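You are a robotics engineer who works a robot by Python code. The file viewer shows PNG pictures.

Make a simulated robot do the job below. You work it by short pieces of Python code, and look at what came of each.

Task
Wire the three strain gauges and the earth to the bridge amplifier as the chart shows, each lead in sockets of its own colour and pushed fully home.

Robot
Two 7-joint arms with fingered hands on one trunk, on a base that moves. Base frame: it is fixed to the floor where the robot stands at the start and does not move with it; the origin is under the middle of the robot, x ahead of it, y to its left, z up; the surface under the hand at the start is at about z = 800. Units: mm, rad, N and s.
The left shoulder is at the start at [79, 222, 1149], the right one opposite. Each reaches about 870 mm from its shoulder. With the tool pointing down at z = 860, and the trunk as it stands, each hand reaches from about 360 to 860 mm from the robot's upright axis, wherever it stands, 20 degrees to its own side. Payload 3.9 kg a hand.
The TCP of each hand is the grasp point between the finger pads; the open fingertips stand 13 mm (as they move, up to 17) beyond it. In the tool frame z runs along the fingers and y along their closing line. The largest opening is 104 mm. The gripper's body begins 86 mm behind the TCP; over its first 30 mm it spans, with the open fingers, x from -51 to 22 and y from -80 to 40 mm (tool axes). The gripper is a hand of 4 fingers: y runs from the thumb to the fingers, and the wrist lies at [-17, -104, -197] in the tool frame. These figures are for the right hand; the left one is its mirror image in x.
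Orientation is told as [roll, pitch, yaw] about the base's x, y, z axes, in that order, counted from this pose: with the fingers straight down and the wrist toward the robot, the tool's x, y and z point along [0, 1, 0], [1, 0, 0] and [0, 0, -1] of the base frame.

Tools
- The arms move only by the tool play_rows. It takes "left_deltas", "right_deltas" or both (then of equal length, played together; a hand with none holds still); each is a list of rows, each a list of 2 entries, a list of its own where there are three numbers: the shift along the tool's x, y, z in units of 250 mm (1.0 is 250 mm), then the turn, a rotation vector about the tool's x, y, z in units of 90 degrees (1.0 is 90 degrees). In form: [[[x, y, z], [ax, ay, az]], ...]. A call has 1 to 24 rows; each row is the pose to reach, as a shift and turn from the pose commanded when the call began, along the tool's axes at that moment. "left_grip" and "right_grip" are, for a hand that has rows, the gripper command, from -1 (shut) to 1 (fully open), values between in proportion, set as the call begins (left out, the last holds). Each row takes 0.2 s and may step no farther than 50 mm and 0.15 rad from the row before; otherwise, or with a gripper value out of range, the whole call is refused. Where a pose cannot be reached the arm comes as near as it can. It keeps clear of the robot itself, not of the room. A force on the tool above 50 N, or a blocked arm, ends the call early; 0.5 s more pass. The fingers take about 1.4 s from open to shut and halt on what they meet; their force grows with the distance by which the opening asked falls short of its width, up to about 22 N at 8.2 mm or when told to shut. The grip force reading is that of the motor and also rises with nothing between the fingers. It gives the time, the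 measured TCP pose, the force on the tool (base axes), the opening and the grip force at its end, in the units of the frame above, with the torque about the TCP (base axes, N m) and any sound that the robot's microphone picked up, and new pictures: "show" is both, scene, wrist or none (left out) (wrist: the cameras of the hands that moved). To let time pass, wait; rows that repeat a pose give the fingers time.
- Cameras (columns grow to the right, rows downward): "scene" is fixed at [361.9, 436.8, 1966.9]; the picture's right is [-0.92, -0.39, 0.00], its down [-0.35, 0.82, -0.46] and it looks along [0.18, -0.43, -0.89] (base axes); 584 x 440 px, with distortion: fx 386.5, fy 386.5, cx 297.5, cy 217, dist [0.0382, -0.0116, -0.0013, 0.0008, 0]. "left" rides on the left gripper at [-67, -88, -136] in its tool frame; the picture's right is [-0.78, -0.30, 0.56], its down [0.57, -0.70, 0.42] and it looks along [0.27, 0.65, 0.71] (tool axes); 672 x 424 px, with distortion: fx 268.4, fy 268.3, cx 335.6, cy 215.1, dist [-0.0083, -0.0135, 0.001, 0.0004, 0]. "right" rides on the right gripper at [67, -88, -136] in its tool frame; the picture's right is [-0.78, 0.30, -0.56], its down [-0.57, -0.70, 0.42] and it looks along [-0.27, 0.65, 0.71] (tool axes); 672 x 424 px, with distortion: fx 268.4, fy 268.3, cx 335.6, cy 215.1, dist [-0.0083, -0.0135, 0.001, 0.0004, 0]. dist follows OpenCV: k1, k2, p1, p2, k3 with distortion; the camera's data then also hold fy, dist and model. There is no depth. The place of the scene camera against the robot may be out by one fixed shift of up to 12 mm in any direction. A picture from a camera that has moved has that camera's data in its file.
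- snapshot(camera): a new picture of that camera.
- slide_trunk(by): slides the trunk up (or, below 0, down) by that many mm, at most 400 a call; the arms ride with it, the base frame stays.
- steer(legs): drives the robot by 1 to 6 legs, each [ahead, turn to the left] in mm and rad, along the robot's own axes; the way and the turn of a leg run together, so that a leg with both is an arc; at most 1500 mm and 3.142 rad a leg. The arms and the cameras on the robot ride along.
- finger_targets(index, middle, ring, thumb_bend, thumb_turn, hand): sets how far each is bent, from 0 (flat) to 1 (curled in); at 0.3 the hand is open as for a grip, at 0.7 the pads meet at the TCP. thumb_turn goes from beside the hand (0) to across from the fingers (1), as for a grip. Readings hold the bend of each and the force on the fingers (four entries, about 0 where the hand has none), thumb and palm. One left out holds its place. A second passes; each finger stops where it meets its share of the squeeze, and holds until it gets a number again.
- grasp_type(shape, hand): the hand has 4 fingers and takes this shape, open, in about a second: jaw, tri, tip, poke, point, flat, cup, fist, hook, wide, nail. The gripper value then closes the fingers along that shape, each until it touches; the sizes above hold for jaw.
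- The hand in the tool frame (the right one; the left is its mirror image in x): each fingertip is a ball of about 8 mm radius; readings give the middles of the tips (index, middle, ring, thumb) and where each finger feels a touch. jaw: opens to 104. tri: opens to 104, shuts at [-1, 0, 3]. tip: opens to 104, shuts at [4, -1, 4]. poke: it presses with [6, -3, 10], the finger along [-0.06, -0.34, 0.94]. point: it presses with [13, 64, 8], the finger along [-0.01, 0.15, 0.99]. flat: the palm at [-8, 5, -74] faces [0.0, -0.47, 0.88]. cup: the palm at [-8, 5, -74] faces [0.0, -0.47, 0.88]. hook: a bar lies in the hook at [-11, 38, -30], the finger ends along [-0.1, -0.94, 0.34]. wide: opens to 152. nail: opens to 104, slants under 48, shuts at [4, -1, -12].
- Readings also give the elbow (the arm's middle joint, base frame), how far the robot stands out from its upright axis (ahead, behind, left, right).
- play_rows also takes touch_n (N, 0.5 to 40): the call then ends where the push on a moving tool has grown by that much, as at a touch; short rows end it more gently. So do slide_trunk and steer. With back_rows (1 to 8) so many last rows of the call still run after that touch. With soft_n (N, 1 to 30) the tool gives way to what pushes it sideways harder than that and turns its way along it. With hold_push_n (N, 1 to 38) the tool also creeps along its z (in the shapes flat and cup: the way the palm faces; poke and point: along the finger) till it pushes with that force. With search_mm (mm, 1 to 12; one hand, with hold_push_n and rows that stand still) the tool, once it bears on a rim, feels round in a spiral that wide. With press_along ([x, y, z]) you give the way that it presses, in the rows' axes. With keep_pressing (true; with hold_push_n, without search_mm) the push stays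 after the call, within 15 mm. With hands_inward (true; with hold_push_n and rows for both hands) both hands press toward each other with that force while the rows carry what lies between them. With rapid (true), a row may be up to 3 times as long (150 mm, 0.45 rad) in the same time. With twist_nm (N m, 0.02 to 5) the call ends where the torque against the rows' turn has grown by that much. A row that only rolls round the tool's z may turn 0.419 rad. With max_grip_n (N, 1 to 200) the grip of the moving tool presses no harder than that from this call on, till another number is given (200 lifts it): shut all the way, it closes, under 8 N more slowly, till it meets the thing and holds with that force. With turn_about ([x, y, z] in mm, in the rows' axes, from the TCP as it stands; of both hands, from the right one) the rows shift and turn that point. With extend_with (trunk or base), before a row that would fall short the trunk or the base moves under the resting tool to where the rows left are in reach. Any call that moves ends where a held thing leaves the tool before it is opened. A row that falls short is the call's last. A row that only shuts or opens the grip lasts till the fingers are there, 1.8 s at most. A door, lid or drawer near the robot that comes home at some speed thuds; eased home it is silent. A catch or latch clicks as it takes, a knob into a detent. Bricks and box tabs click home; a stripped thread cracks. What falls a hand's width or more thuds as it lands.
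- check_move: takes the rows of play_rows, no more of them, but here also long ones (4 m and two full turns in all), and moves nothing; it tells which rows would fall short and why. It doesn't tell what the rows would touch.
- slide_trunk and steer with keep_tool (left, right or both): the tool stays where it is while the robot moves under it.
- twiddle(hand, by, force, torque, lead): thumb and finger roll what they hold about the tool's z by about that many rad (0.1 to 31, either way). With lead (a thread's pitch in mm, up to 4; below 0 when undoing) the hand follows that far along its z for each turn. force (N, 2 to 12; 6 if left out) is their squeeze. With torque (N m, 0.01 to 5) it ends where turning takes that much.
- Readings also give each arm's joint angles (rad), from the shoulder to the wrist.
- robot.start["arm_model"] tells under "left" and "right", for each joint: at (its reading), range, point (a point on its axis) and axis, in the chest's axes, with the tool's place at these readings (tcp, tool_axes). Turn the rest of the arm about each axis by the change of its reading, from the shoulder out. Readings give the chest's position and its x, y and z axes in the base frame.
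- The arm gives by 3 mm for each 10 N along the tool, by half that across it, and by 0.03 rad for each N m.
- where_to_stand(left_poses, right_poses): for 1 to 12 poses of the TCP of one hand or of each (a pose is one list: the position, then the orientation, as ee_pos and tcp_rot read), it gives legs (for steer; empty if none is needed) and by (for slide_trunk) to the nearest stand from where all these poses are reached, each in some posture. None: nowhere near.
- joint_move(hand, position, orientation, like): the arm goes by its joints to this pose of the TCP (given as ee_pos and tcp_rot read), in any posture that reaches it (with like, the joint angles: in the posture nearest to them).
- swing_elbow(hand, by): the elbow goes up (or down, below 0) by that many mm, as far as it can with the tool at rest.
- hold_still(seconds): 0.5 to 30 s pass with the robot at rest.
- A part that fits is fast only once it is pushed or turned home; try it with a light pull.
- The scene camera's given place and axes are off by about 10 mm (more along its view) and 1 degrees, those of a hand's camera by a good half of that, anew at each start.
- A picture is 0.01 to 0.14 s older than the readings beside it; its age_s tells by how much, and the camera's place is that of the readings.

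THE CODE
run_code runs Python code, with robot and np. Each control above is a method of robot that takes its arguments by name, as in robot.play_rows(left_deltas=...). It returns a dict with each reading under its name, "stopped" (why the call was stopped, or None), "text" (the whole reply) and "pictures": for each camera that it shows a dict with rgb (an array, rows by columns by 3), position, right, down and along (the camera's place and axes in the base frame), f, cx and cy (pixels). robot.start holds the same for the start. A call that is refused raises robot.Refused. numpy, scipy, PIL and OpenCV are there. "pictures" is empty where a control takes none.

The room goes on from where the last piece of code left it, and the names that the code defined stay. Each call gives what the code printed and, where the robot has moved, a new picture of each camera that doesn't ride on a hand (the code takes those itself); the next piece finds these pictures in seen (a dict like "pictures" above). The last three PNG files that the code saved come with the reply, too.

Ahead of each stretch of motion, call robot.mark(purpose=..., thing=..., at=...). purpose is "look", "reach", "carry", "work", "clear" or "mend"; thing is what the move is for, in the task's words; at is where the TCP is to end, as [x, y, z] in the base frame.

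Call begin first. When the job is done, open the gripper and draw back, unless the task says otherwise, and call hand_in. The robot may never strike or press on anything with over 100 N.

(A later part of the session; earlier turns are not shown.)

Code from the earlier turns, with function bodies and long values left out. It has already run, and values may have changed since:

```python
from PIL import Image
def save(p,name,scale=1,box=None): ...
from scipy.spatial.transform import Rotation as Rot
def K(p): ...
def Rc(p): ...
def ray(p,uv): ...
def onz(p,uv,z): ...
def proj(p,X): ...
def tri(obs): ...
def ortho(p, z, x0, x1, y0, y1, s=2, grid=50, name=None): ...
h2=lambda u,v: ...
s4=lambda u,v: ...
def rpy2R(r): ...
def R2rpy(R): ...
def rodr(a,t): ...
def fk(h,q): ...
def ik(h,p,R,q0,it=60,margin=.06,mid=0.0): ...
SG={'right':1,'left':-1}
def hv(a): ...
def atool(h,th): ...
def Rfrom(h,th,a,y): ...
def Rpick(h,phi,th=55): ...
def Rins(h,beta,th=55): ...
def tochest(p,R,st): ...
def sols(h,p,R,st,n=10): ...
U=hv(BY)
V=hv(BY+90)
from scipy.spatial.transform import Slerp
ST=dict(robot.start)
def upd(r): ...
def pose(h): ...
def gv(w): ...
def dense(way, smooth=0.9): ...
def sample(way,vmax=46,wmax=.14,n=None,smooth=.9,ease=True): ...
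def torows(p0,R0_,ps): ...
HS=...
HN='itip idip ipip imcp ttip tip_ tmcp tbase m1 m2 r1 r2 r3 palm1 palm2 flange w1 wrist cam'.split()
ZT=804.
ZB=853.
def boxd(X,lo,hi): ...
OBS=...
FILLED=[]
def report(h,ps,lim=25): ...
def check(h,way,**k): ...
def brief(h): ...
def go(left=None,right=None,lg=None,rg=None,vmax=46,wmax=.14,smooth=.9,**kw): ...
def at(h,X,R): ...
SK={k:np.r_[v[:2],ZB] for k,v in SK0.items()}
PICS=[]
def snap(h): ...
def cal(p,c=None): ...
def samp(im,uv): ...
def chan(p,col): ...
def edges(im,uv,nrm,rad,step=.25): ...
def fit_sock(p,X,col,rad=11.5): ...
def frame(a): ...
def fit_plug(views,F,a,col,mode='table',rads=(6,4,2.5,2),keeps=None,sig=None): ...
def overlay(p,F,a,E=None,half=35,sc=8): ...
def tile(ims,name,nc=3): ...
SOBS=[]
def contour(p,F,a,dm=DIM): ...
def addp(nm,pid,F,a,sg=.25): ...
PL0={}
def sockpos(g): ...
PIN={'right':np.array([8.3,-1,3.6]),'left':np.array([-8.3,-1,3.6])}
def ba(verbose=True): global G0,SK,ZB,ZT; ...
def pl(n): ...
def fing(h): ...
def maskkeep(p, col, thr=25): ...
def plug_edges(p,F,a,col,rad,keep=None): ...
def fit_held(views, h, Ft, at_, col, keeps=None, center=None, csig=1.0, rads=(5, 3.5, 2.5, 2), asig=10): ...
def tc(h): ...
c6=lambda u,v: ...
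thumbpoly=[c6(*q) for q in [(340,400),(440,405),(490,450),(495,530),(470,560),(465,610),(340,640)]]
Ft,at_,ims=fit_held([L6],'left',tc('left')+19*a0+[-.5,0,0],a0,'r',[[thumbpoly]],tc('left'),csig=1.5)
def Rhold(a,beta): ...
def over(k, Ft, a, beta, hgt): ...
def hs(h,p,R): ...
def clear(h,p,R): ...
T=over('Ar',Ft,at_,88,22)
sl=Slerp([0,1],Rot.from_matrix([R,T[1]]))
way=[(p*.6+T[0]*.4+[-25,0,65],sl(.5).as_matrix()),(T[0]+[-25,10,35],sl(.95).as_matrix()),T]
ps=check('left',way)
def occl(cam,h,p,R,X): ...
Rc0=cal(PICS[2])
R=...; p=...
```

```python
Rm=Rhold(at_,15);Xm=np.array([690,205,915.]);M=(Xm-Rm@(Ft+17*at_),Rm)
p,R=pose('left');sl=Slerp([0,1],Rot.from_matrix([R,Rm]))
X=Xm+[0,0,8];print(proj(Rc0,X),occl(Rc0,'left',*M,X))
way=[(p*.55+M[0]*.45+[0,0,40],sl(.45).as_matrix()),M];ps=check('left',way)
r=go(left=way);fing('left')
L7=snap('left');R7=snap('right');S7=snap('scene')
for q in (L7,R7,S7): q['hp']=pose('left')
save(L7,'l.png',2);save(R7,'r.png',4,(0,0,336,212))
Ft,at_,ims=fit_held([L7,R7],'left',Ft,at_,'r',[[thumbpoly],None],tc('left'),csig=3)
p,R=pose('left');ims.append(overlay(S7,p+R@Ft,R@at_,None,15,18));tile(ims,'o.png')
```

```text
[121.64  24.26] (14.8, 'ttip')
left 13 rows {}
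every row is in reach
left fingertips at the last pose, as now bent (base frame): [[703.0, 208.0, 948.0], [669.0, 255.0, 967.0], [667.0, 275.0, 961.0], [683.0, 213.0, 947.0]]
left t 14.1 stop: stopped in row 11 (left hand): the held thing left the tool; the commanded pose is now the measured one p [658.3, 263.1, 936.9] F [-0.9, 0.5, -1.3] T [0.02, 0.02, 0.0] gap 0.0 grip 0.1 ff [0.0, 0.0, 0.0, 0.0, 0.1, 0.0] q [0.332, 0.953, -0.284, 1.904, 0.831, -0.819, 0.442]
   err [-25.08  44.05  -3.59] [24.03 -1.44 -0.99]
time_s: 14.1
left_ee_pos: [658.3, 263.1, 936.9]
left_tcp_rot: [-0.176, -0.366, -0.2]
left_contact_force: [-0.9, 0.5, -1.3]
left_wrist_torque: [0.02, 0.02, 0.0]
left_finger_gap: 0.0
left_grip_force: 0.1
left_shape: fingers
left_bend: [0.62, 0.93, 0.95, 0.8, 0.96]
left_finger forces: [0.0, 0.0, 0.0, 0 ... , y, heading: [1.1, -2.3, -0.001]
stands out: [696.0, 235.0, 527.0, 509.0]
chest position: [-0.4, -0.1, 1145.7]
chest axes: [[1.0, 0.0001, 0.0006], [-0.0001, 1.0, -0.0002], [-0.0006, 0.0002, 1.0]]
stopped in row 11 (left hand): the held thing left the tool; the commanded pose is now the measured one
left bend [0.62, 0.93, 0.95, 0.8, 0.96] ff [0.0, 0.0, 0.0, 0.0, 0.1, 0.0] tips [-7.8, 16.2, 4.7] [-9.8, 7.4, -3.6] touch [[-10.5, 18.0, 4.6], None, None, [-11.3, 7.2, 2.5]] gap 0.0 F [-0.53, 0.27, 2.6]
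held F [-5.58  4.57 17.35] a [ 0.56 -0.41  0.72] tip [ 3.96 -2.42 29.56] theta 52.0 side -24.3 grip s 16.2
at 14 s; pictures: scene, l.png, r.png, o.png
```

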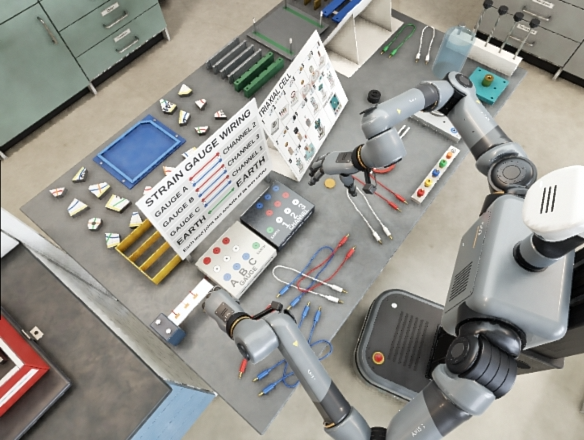

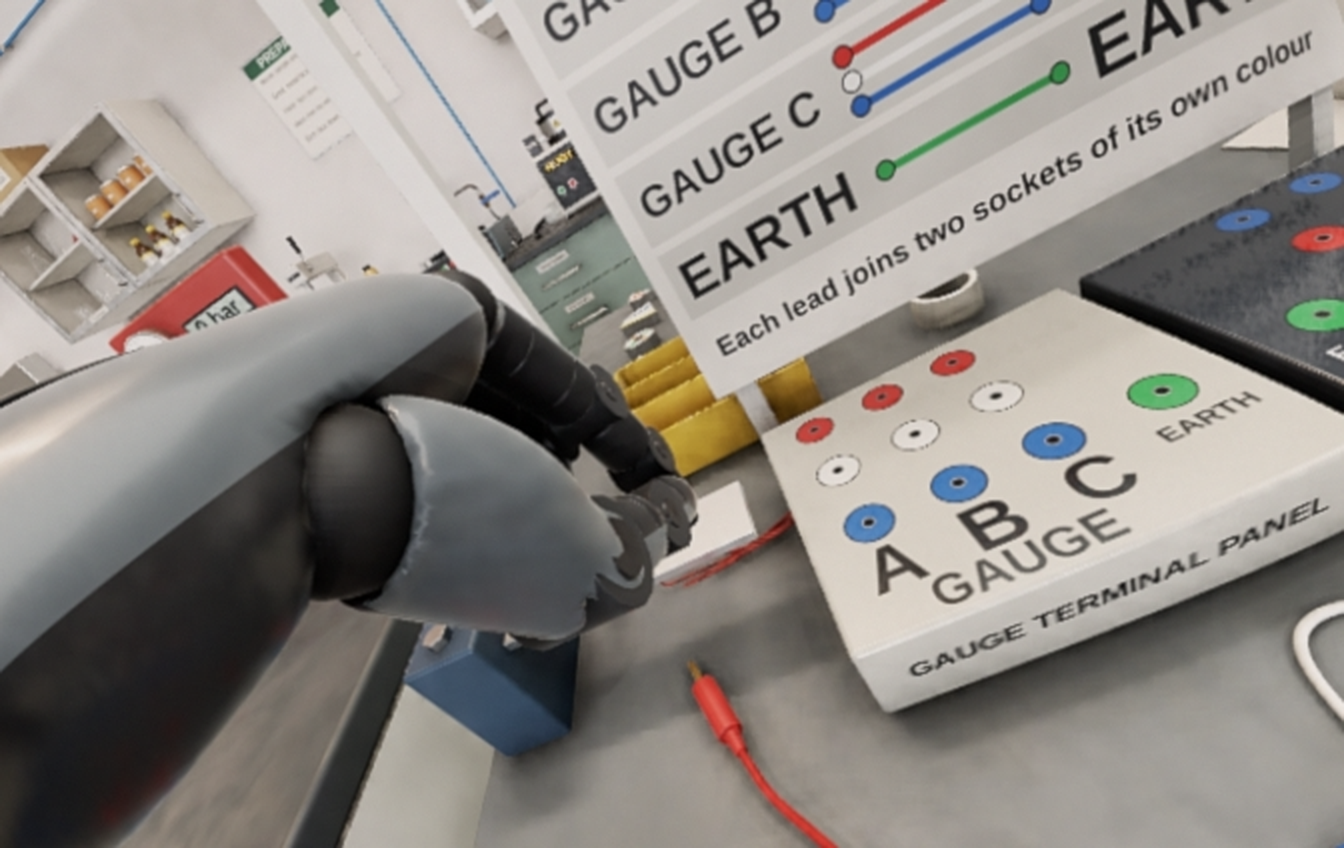

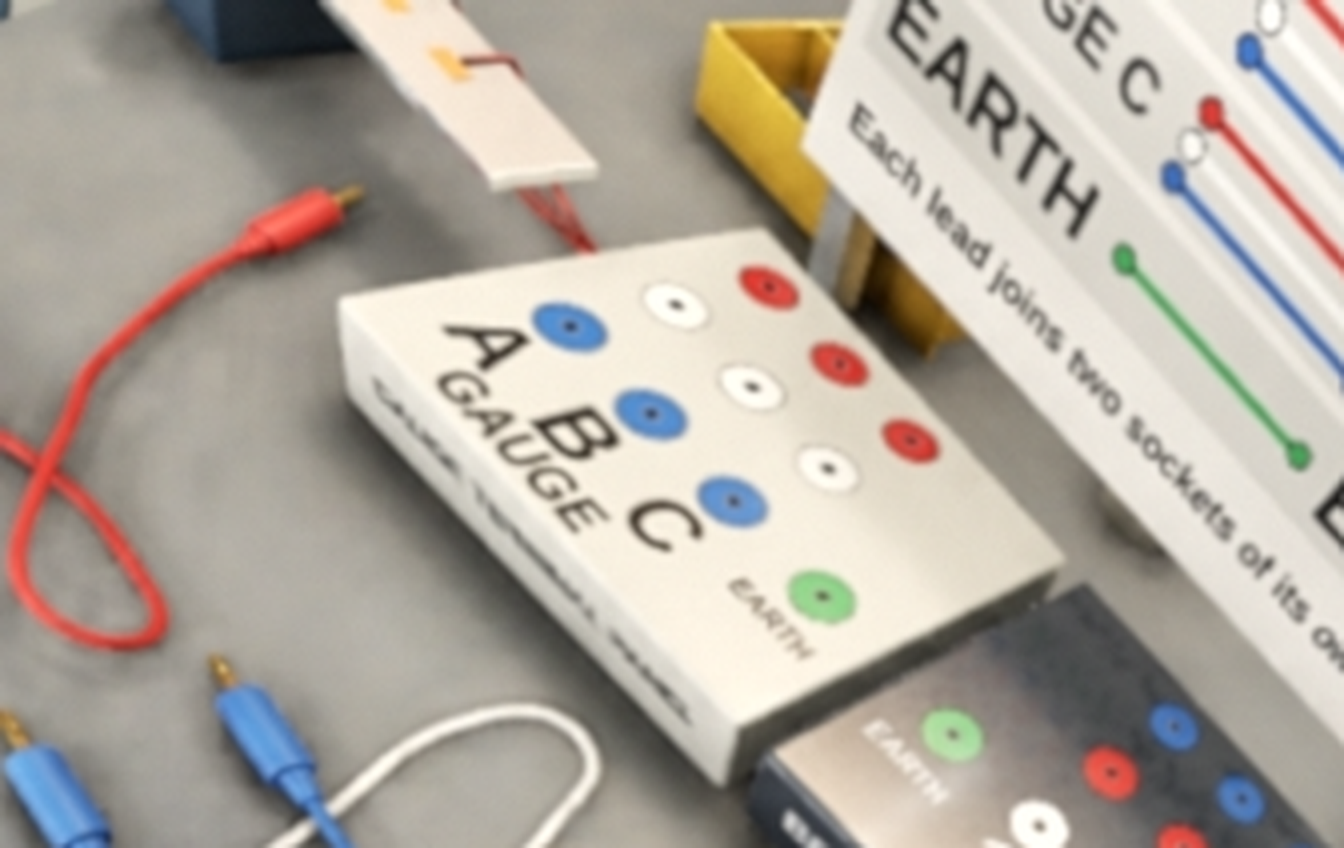

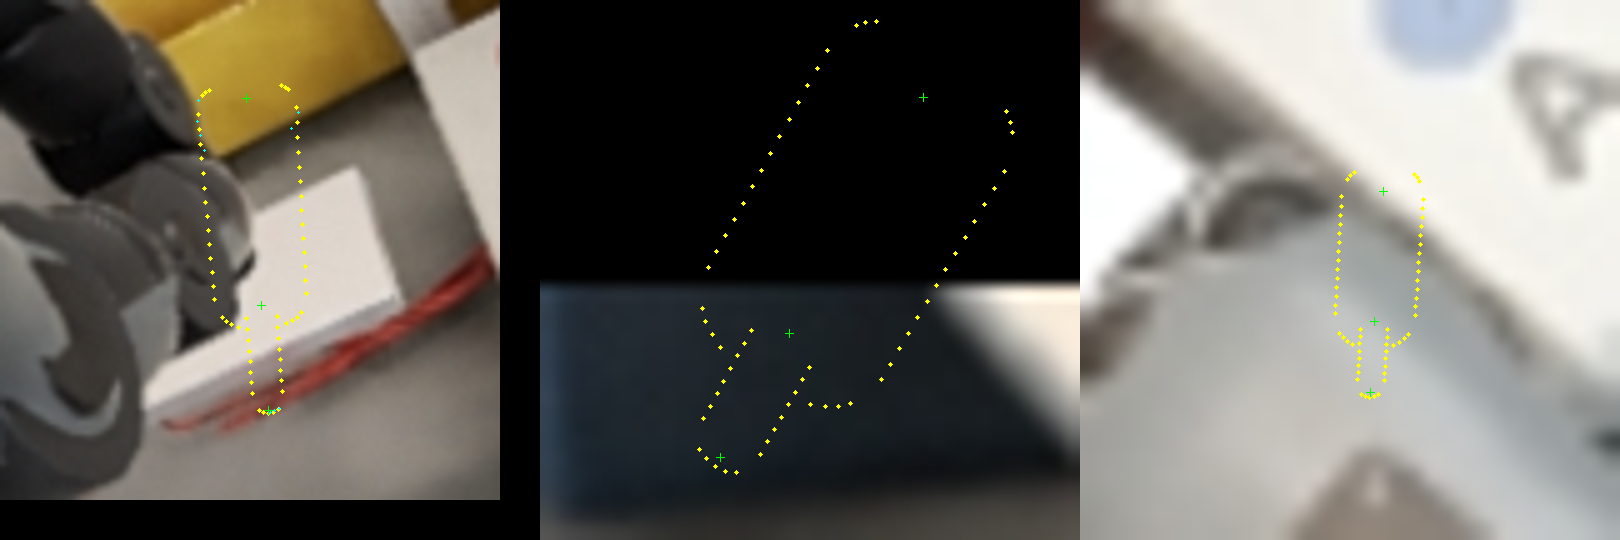

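```python
def addsocks(p,keys=None,minq=.8):
    out=[]
    for k in keys or SK:
        q=cal(p);uv=proj(q,SK[k]);c=(SK[k]-q['position'])@Rc(q)
        if c[2]<=0 or not(8<uv[0]<q['rgb'].shape[1]-8 and 8<uv[1]<q['rgb'].shape[0]-8) or np.hypot(c[0],c[1])>1.6*c[2] or k in FILLED: continue
        u,ql,rr=fit_sock(q,SK[k],k[1],11.2)
        if ql>=minq and 9.3<rr<12 and np.linalg.norm(u-uv)<4: SOBS.append((p['id'],k,u));out.append((k,(u-uv).round(1).tolist()))
    print(p['id'],p['cam'],out)
addsocks(L7);addsocks(R7);ba()
L7=cal(L7);R7=cal(R7);S7=cal(S7)
print(onz(L7,h2(706,680),ZT+6),onz(L7,h2(730,735),ZT+6))
F=onz(L7,h2(703,680),ZT+6);a=F-onz(L7,h2(730,735),ZT+6);a/=np.linalg.norm(a)
F,a,q,E=fit_plug([L7,R7],F,a,'r');print(F,np.rad2deg(np.arctan2(a[1],a[0])),q,F@U,F@V)
F2,a2,q,E2=fit_plug([S7],*pl('R1b'),'r',rads=(3,2,1.5));print(F2,a2,pl('R1b'))
tile([overlay(L7,F,a,E[0],35,8),overlay(R7,F,a,E[1],28,10),overlay(S7,F2,a2,E2[0],20,14)],'o.png')
ortho(S7,ZT+3,300,850,-150,520,2,50,'s.png');
```

```text
11 left [('Ab', [-0.7, 2.1]), ('Aw', [-0.7, 1.7]), ('Ar', [-0.7, 1.4]), ('Bb', [-0.2, 2.0]), ('Bw', [-0.3, 1.5]), ('Br', [-0.5, 1.3]), ('Cb', [0.3, 1.9]), ('Cw', [0.0, 1.5]), ('Cr', [-0.2, 1.2]), ('Gg', [0.9, 1.7]), ('1b', [0.8, 0.9]), ('2b', [1.2, 0.8])]
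12 right [('Ab', [0.1, 0.1]), ('Aw', [0.0, 0.1]), ('Ar', [0.1, 0.1]), ('Bb', [0.1, 0.1]), ('Bw', [0.0, 0.1]), ('Br', [0.0, 0.1]), ('Cb', [0.1, 0.1]), ('Cw', [0.1, 0.1]), ('Cr', [0.1, 0.0]), ('Gg', [0.0, 0.0]), ('Eg', [0.1, -0.0]), ('1w', [0.1, 0.1]), ('1r', [0.0, -0.1]), ('1b', [-0.0, -0.1]), ('2w', [0.0, -0.0]), ('2r', [0.0, 0.0]), ('2b', [-0.0, -0.1]), ('3w', [-0.0, 0.0]), ('3r', [-0.0, -0.1]), ('3b', [0.0, -0.1])]
left [ 1.31 -0.31 13.72 -1.    5.19 -1.4 ] +- [0.66 0.69 1.35 1.86 1.83 1.76]
right [-3.15  0.95  2.93 -4.79 -0.62  9.  ] +- [1.31 1.31 1.32 2.06 1.93 2.03]
scene [-6.55  8.18  3.06 -8.9   1.95  7.22] +- [4.48 4.1  2.3  3.26 3.56 2.62]
grid [704.63 187.3  638.15 -48.39 844.46 -15.75 -15.74  42.14  46.2 ] +- [1.28 0.66 1.42 1.   0.57 0.15 0.15 0.1  0.13] ZT 799.49 +- 0.4
sock rms {1: 0.06, 2: 0.04, 0: 0.04, 11: 0.05, 12: 0.04}
plug [1.1  0.8  0.89 0.71 0.66 0.57 0.59 0.41 0.06 0.12 0.18 0.17 0.45 1.15 0.78 0.22 0.38 0.84 1.24 1.01 0.77 0.41] tips [array([-1.44, -0.52])]
pose nuisance rms [0.25 0.33 0.32 0.48 0.26 0.39]
[717.86 294.73 805.49] [685.9  295.35 805.49]
[716.8  297.04 805.49] 4.286092995724238 0.86 608.8355655735959 480.9892516763321
[557.64 424.53 805.49] [0.12 0.99 0.  ] (array([570.98, 422.8 , 805.49]), array([0.47, 0.88, 0.  ]))
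at 14 s; pictures: o.png, s.png
```

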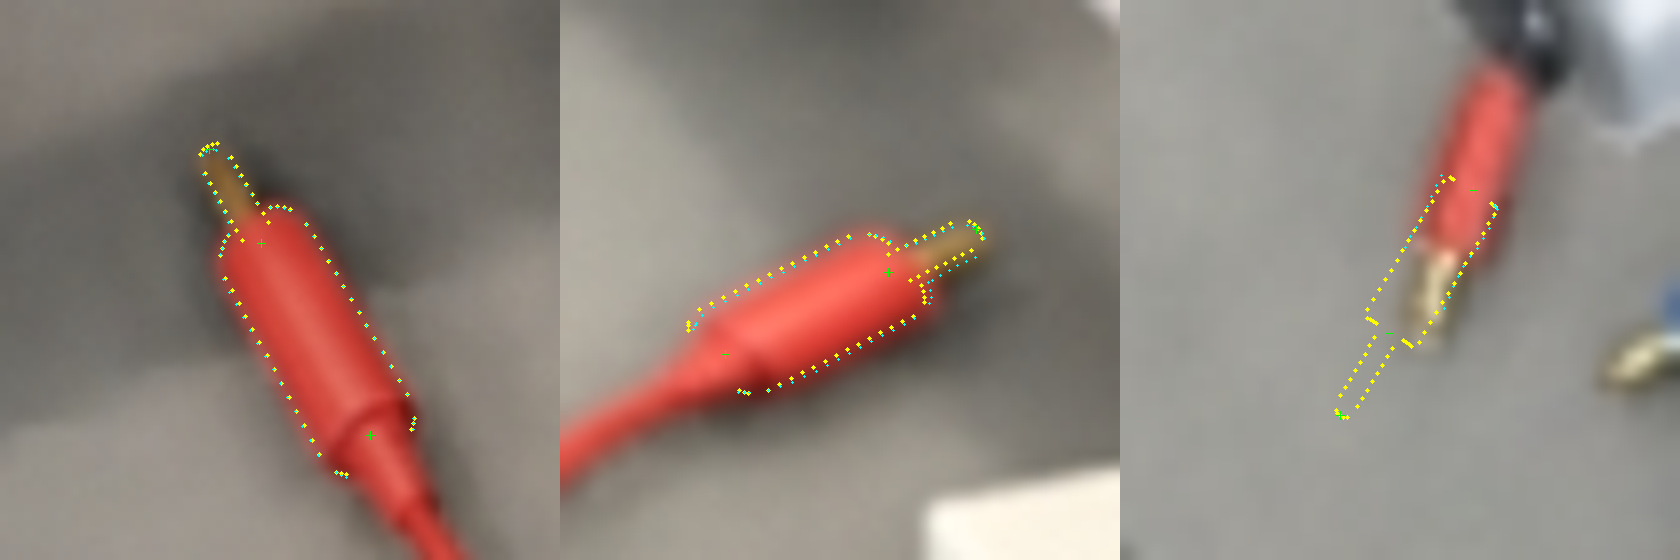

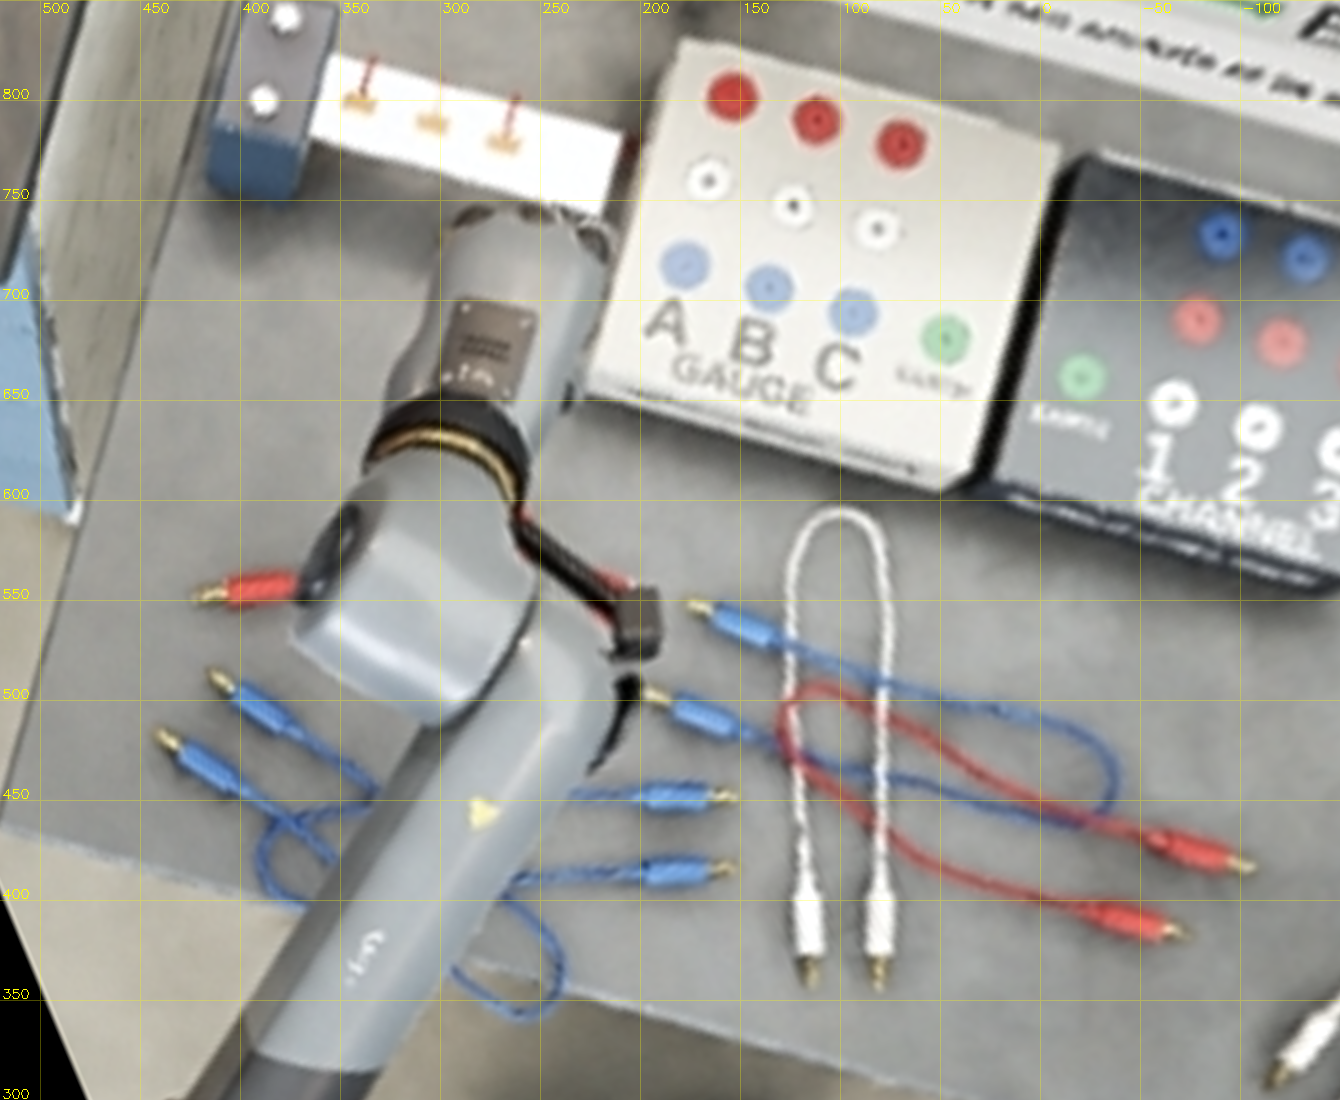

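```python
PL0['R1a2']=np.r_[F[:2],np.arctan2(a[1],a[0])];addp('R1a2',L7['id'],*fit_plug([L7],F,a,'r',mode='free',sig=[3,3,3,1,1])[:2],.3);addp('R1a2',R7['id'],*fit_plug([R7],F,a,'r',mode='free',sig=[3,3,3,1,1])[:2],.3)
G=F-20*a;Rp=Rpick('left',4,45)
report('left',[at('left',np.r_[G[:2],ZT+8],Rp)],45)
way=[at('left',np.r_[G[:2]-[10,0],ZT+75],Rp)];check('left',way)
robot.mark(purpose='mend',thing='red lead, fallen plug',at=G.tolist())
r=upd(robot.grasp_type(shape='nail',hand='left'));print(r['left_fingertips'],r['left_bend'])
r=go(left=way,lg=gv(24));print(r['left_fingertips'],r['left_bend'])
L8=snap('left');save(L8,'l.png',6,(250,150,460,350))
R8=snap('right');save(R8,'r.png',8,(0,0,170,110))
```

```text
left 1 rows {'table': (-0.4, 'itip', 0), 'boxes': (17.9, 'ipip', 0), 'beam': (14.0, 'r1', 0)}
left 12 rows {}
every row is in reach
left fingertips at the last pose, as now bent (base frame): [[690.0, 280.0, 874.0], [666.0, 297.0, 924.0], [674.0, 302.0, 943.0], [682.0, 287.0, 879.0]]
[[-12.2, 56.8, 2.8], [11.5, -3.4, -46.3], [30.2, -7.3, -53.5], [-1.0, -55.4, 1.8]] [0.32, 0.93, 0.95, 0.35, 0.98]
left t 18.3 stop: None p [692.9, 295.1, 883.5] F [0.2, -0.4, -1.1] T [0.03, 0.01, 0.0] gap 23.7 grip 0.0 ff [0.0, 0.0, 0.0, 0.0, 0.0, 0.1] q [0.541, 1.101, -0.513, 1.641, 1.588, -0.721, -1.497]
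   err [2.66 0.32 0.6 ] [-0.04 -0.21 -0.  ]
[[-9.4, 19.5, -11.8], [11.5, -3.4, -46.3], [30.2, -7.3, -53.5], [-1.2, -20.8, -12.6]] [0.72, 0.93, 0.95, 0.5, 1.0]
at 18 s; pictures: scene, l.png, r.png
```

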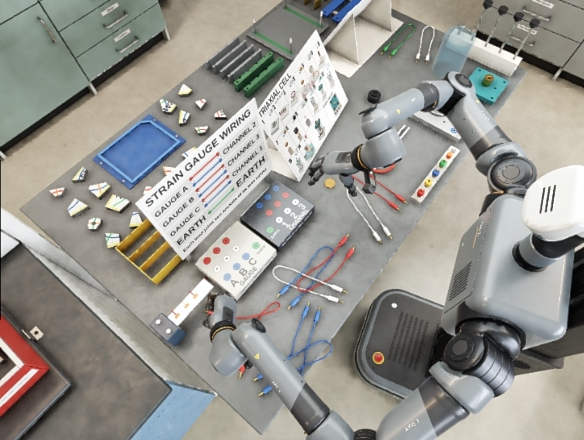

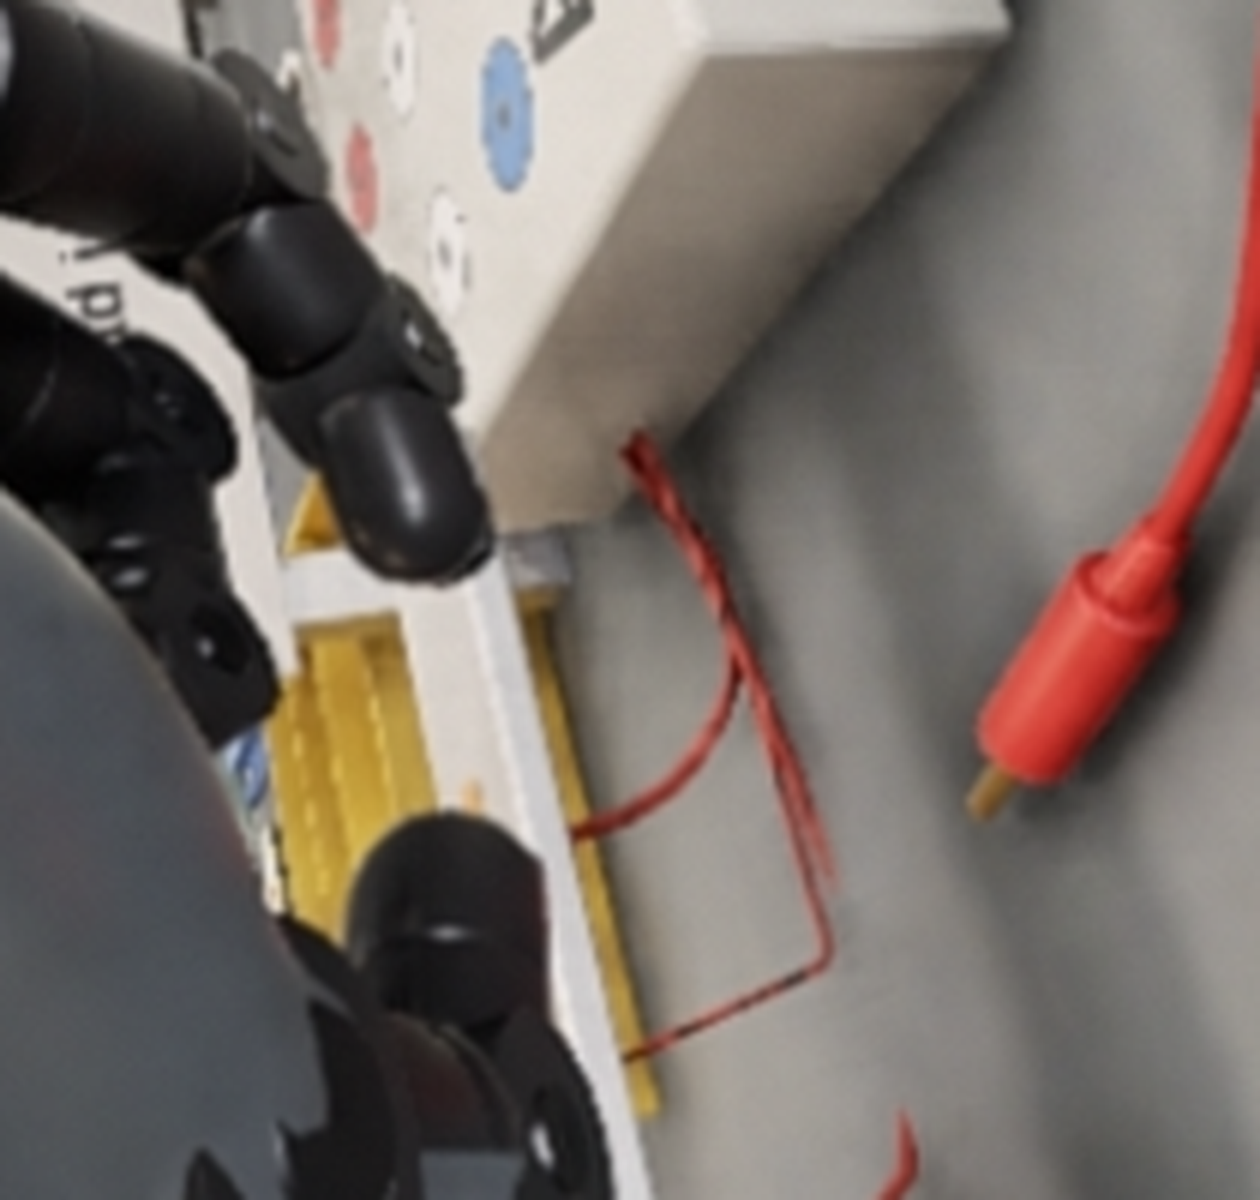

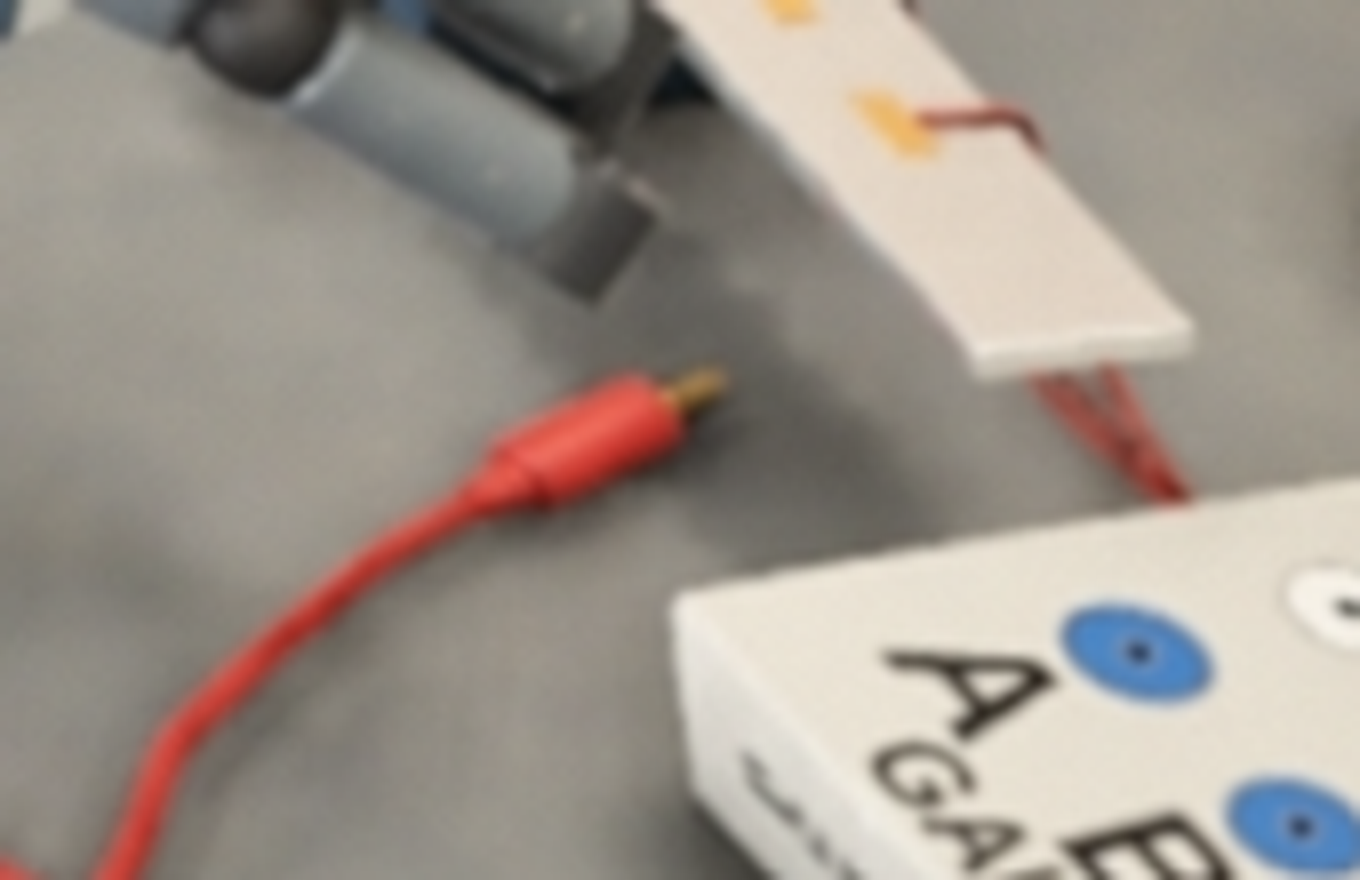

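```python
r=upd(robot.finger_targets(index=.61,thumb_bend=.61,thumb_turn=0.93,hand='left'));fing('left')
addsocks(L8)
F,a=pl('R1a2');F,a,q,E=fit_plug([L8],F,a,'r',mode='free',sig=[3,3,3,1,1]);addp('R1a2',L8['id'],F,a,.4);print(F,a,q)
ba();F,a=pl('R1a2');print(F,np.rad2deg(PL0['R1a2'][2]))
def tipsw(h): p,R=pose(h);t=np.array(ST[h+'_fingertips']);return p+R@t[0],p+R@t[3]
def rel(h,d,R=None,n=None,step=2,back=None,**kw):
    # straight move by d (base axes) from the commanded pose
    p,R0_=pose(h);d=np.array(d,float);n=n or int(np.ceil(np.linalg.norm(d)/step))
    rows=[[(R0_.T@d*(i+1)/n/250).tolist(),[0,0,0]] for i in range(n)]
    if back is not None: rows.append([(R0_.T@(d+back)/250).tolist(),[0,0,0]]);kw['back_rows']=1
    r=upd(robot.play_rows(**{h+'_deltas':rows},**kw));brief(h);return r
PIN['left']=np.array([-8.7,-1,3.6]);PIN['right']=np.array([8.7,-1,3.6])
G=F-20*a;Rp=Rpick('left',np.rad2deg(PL0['R1a2'][2]),55)
way=[at('left',np.r_[G[:2],ZT+40],Rp),at('left',np.r_[G[:2],ZT+13],Rp)];check('left',way)
go(left=way,vmax=30);print(G,tipsw('left'))
L9=snap('left');F,a,q,E=fit_plug([L9],F,a,'r',mode='free',sig=[3,3,1,1,1]);print(F,a,q);tile([overlay(L9,F,a,E[0],55,8)],'o.png')
```

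```text
left bend [0.74, 0.93, 0.95, 0.53, 0.95] ff [0.0, 0.0, 0.0, 0.1, 0.0, 0.0] tips [-7.7, 6.6, -5.1] [-10.3, -13.9, -2.8] touch [[-10.5, 18.0, 4.6], None, None, [-11.3, 7.2, 2.5]] gap 5.9 F [-0.13, 0.19, 0.04]
14 left [('Ab', [0.4, -0.5]), ('Bb', [0.5, -0.8]), ('Bw', [0.3, -0.4]), ('Br', [0.3, -0.1]), ('Cb', [0.6, -0.9]), ('Cw', [0.6, -0.5]), ('Gg', [0.6, -0.6])]
[715.63 296.94 806.13] [ 1.    0.07 -0.  ] 0.96
left [ 1.4   0.18 13.65 -1.27  4.37 -2.63] +- [0.45 0.5  0.7  1.68 1.29 1.32]
right [-3.44  0.83  2.82 -4.04 -0.71  8.08] +- [1.11 0.85 0.99 1.8  1.78 1.7 ]
scene [-6.33  8.84  3.04 -8.61  1.55  6.14] +- [4.3  4.09 2.03 3.25 3.47 2.21]
grid [704.38 187.86 638.21 -47.9  844.48 -15.67 -15.68  42.16  46.17] +- [0.53 0.5  0.75 0.77 0.44 0.12 0.12 0.08 0.11] ZT 799.55 +- 0.38
sock rms {1: 0.06, 2: 0.04, 0: 0.04, 11: 0.05, 12: 0.04, 14: 0.1}
plug [1.15 0.84 0.86 0.75 0.68 0.6  0.62 0.4  0.06 0.12 0.2  0.13 0.47 1.14 0.78 0.24 0.38 0.89 1.28 1.09 0.81 0.46 0.61 0.58 0.17] tips [array([-1.4 , -1.09])]
pose nuisance rms [0.22 0.34 0.28 0.47 0.3  0.34]
[717.04 296.78 805.55] 4.5296000968209285
left 2 rows {'table': (7.4, 'ttip', 1), 'boxes': (18.5, 'ipip', 1), 'beam': (21.9, 'r1', 1)}
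every row is in reach
left fingertips at the last pose, as now bent (base frame): [[690.0, 288.0, 819.0], [667.0, 295.0, 857.0], [671.0, 299.0, 877.0], [690.0, 308.0, 815.0]]
left t 20.7 stop: None p [699.7, 294.2, 820.9] F [0.5, 0.1, -0.2] T [0.01, -0.01, 0.02] gap 26.1 grip 0.0 ff [0.0, 0.0, 0.0, 0.0, 0.0, 0.0] q [0.419, 0.986, -0.513, 1.581, 1.559, -0.503, -1.74]
   err [ 0.48 -0.17 -0.84] [ 0.   -0.   -0.19]
[697.1  295.2  805.55] (array([700.28, 274.79, 812.13]), array([695.42, 315.84, 811.39]))
[717.18 295.17 804.39] [ 1.    0.06 -0.  ] 0.95
at 21 s; pictures: scene, o.png
```

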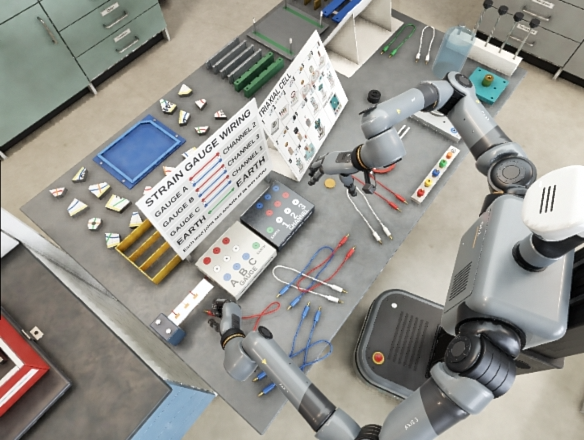

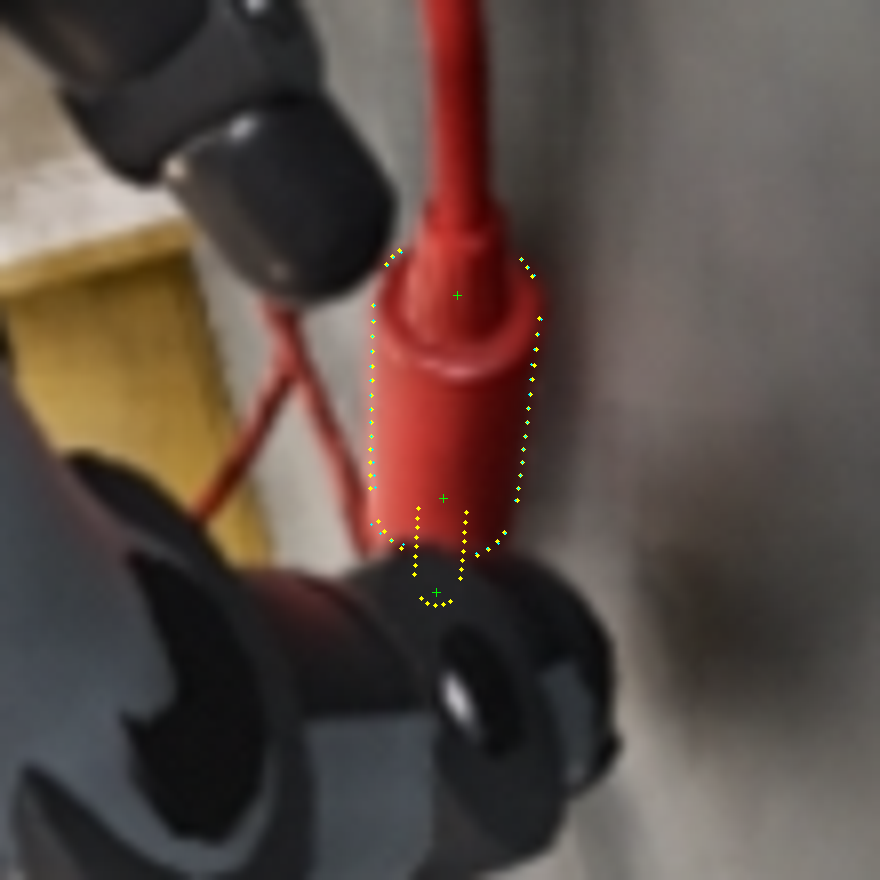

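```python
fing('left')
r=rel('left',[-.5,-.5,-7],step=1.4,back=np.array([0,0,.4]),touch_n=2);fing('left');print(tipsw('left'))
r=upd(robot.finger_targets(index=.672,thumb_bend=.68,hand='left'));fing('left');print(tipsw('left'),ST['time_s'])
L10=snap('left');save(L10,'l.png',8,(280,200,400,340))
```

```text
left bend [0.61, 0.93, 0.95, 0.61, 0.95] ff [0.0, 0.0, 0.0, 0.0, 0.0, 0.0] tips [-7.7, 19.4, 4.3] [-9.3, -21.9, 3.3] touch [[-10.5, 18.0, 4.6], None, None, [-11.3, 7.2, 2.5]] gap 26.1 F [-0.13, 0.19, 0.04]
left t 23.1 stop: None p [699.2, 294.1, 818.3] F [-0.3, -0.3, -0.1] T [0.01, -0.01, 0.02] gap 25.8 grip 0.7 ff [0.1, 0.0, 0.1, 0.0, 1.0, 0.0] q [0.415, 0.983, -0.517, 1.581, 1.553, -0.499, -1.742]
left bend [0.61, 0.93, 0.95, 0.63, 0.95] ff [0.1, 0.0, 0.1, 0.0, 1.0, 0.0] tips [-8.4, 19.3, 3.6] [-8.1, -21.2, 3.9] touch [None, None, None, [-13.1, -24.8, 14.1]] gap 25.8 F [-0.13, 0.19, 0.04]
(array([698.84, 274.74, 809.29]), array([696.15, 315.15, 809.49]))
left bend [0.7, 0.93, 0.95, 0.64, 0.95] ff [0.7, 0.0, 0.0, 0.0, 1.4, 0.0] tips [-7.3, 9.3, 3.3] [-8.6, -17.0, 3.2] touch [[-10.0, 3.6, 4.6], None, None, [-11.9, -15.3, 7.9]] gap 10.8 F [-0.08, 0.06, 1.0]
(array([698.46, 284.23, 810.3 ]), array([695.62, 310.39, 809.35])) 24.4
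at 25 s; pictures: scene, l.png
```

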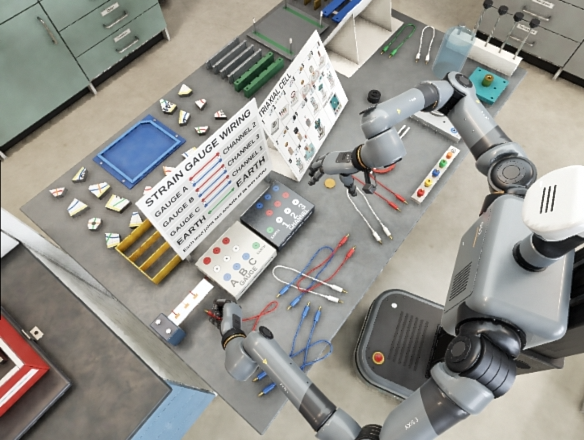

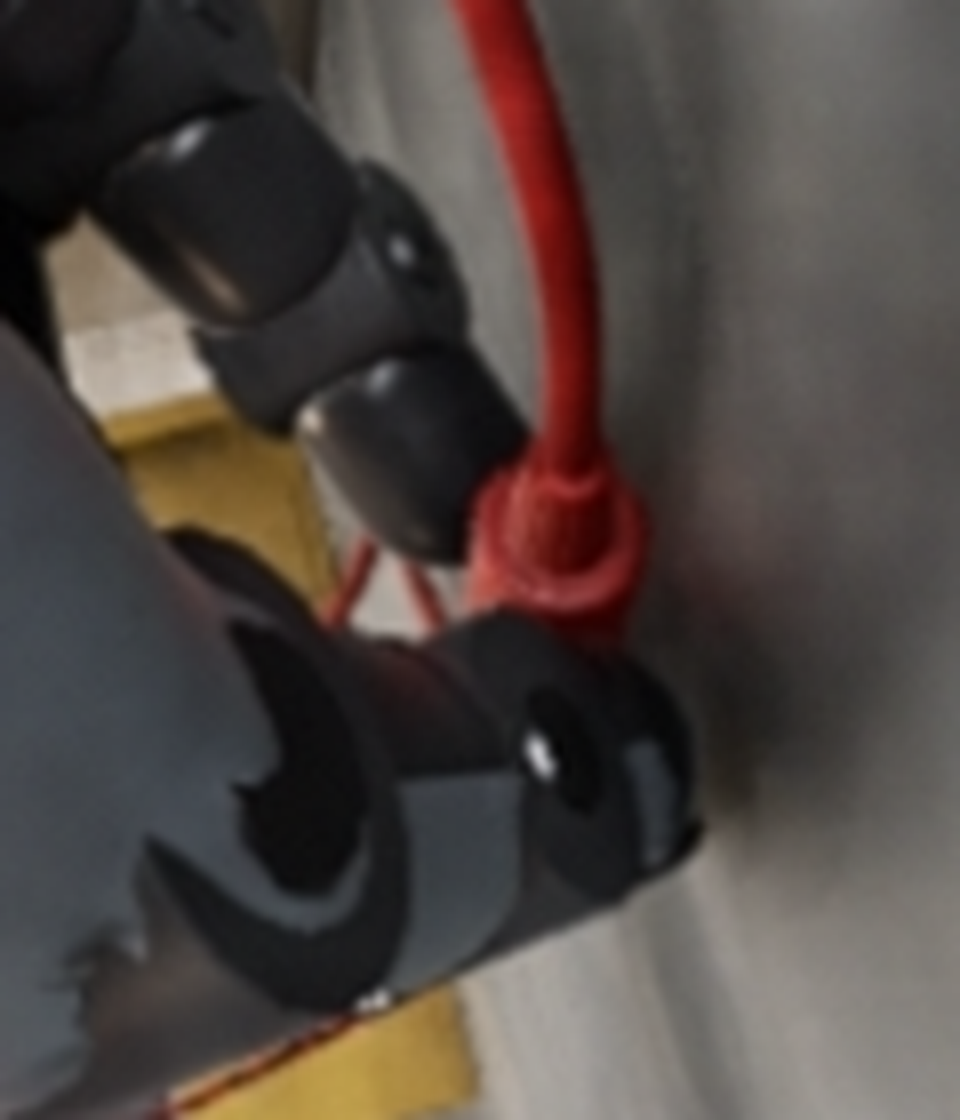

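```python
r=upd(robot.finger_targets(index=.68,thumb_bend=.695,hand='left'));fing('left')
r=rel('left',[0,0,10],n=2);fing('left')
L11=snap('left')
r=upd(robot.hold_still(seconds=3));fing('left');print(r['stopped'])
L12=snap('left')
cr=lambda p,b=(280,200,400,340),s=6:np.array(Image.fromarray(np.asarray(p['rgb']).astype(np.uint8)).crop(b).resize(((b[2]-b[0])*s,(b[3]-b[1])*s),Image.BICUBIC))
tile([cr(L11),cr(L12)],'l.png')
```

```text
left bend [0.7, 0.93, 0.95, 0.65, 0.96] ff [1.4, 0.0, 0.0, 0.0, 1.9, 0.1] tips [-7.4, 11.8, 2.6] [-9.2, -12.1, 1.7] touch [[-10.4, 6.6, 2.3], None, None, [-11.0, -8.5, 6.3]] gap 10.0 F [0.01, 0.12, 1.47]
left t 26.8 stop: None p [699.1, 296.0, 828.7] F [0.2, -0.5, 0.7] T [0.0, -0.03, 0.01] gap 10.0 grip 0.7 ff [1.2, 0.0, 0.0, 0.0, 1.2, 0.0] q [0.417, 0.998, -0.508, 1.599, 1.548, -0.506, -1.719]
left bend [0.7, 0.93, 0.95, 0.66, 0.96] ff [1.2, 0.0, 0.0, 0.0, 1.2, 0.0] tips [-7.7, 11.2, 1.9] [-8.6, -14.0, 3.9] touch [[-9.0, 4.9, 4.0], None, None, [-10.6, -6.2, 3.0]] gap 10.0 F [0.01, 0.12, 1.47]
left bend [0.7, 0.93, 0.95, 0.69, 0.96] ff [1.1, 0.0, 0.0, 0.0, 1.0, 0.1] tips [-7.7, 11.2, 1.9] [-7.9, -12.7, 4.0] touch [[-8.4, 4.4, 4.2], None, None, [-10.8, -7.1, 4.0]] gap 9.7 F [-0.19, 0.09, -0.06]
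None
at 30 s; pictures: scene, l.png
```

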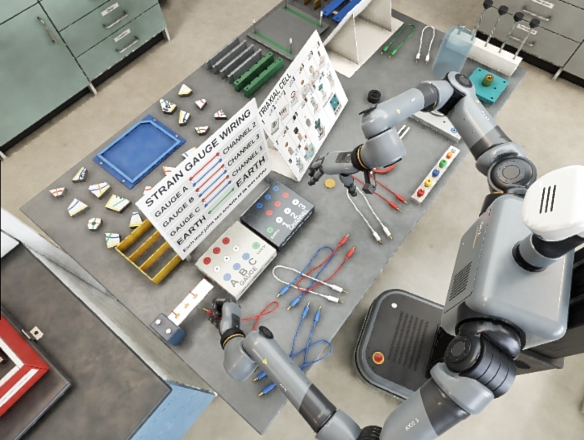

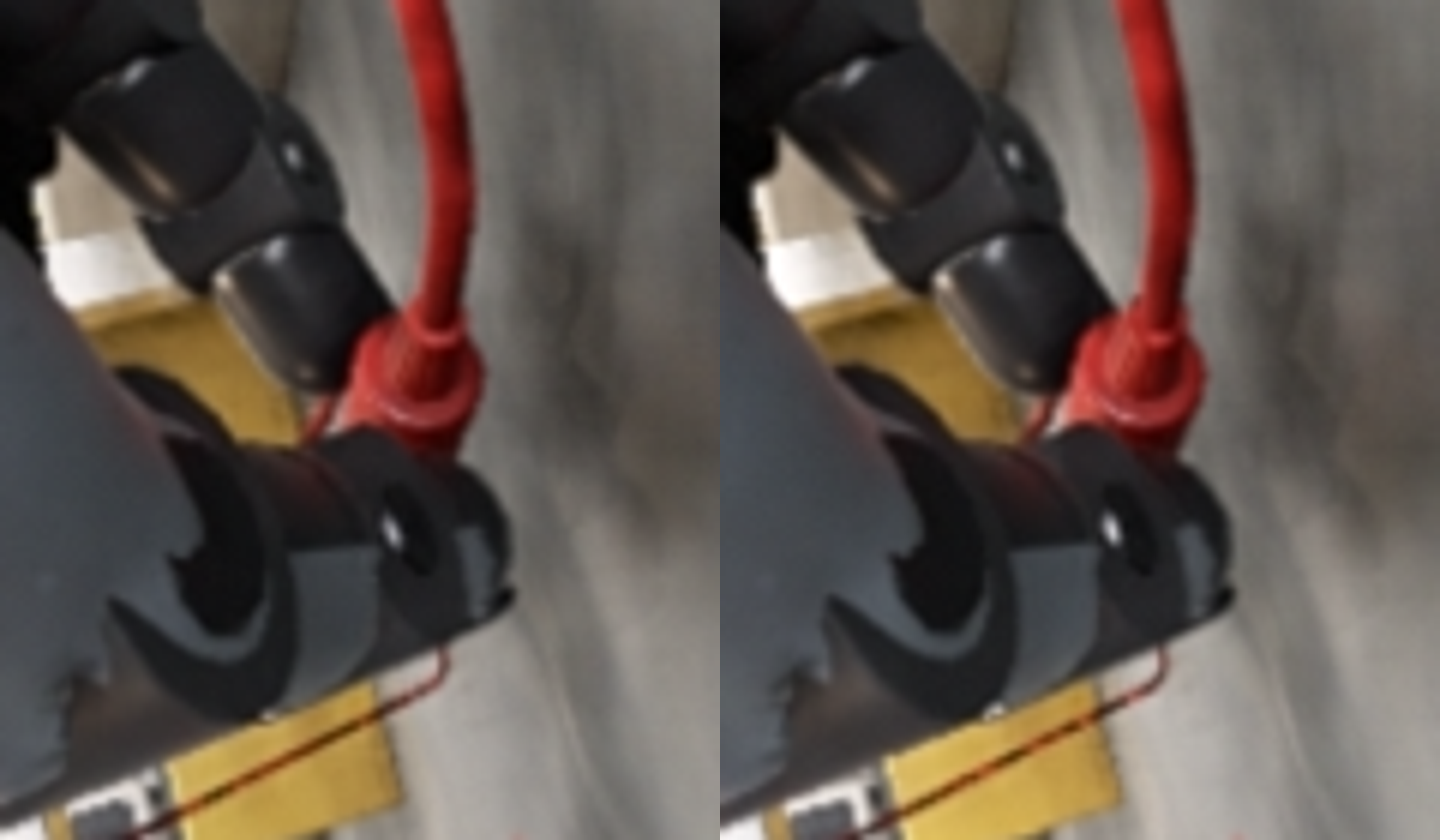

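```python
r=upd(robot.finger_targets(index=.70,thumb_bend=.71,hand='left'));fing('left');print(ST['time_s'],r['stopped'])
L13=snap('left');R13=snap('right');S13=snap('scene')
tile([cr(L12),cr(L13)],'l.png');save(R13,'r.png',10,(30,10,130,90))
q=proj(S13,[700,295,815]).astype(int);save(S13,'s.png',12,(q[0]-35,q[1]-35,q[0]+35,q[1]+35))
```

```text
left bend [0.7, 0.93, 0.95, 0.72, 0.95] ff [0.1, 0.0, 0.0, 0.0, 0.0, 0.0] tips [-7.2, 8.2, 3.5] [-10.8, -7.7, 2.1] touch [[-8.4, 4.4, 4.2], None, None, [-10.8, -7.1, 4.0]] gap 0.6 F [0.23, -0.22, -0.02]
31.1 None
at 32 s; pictures: scene, l.png, r.png, s.png
```

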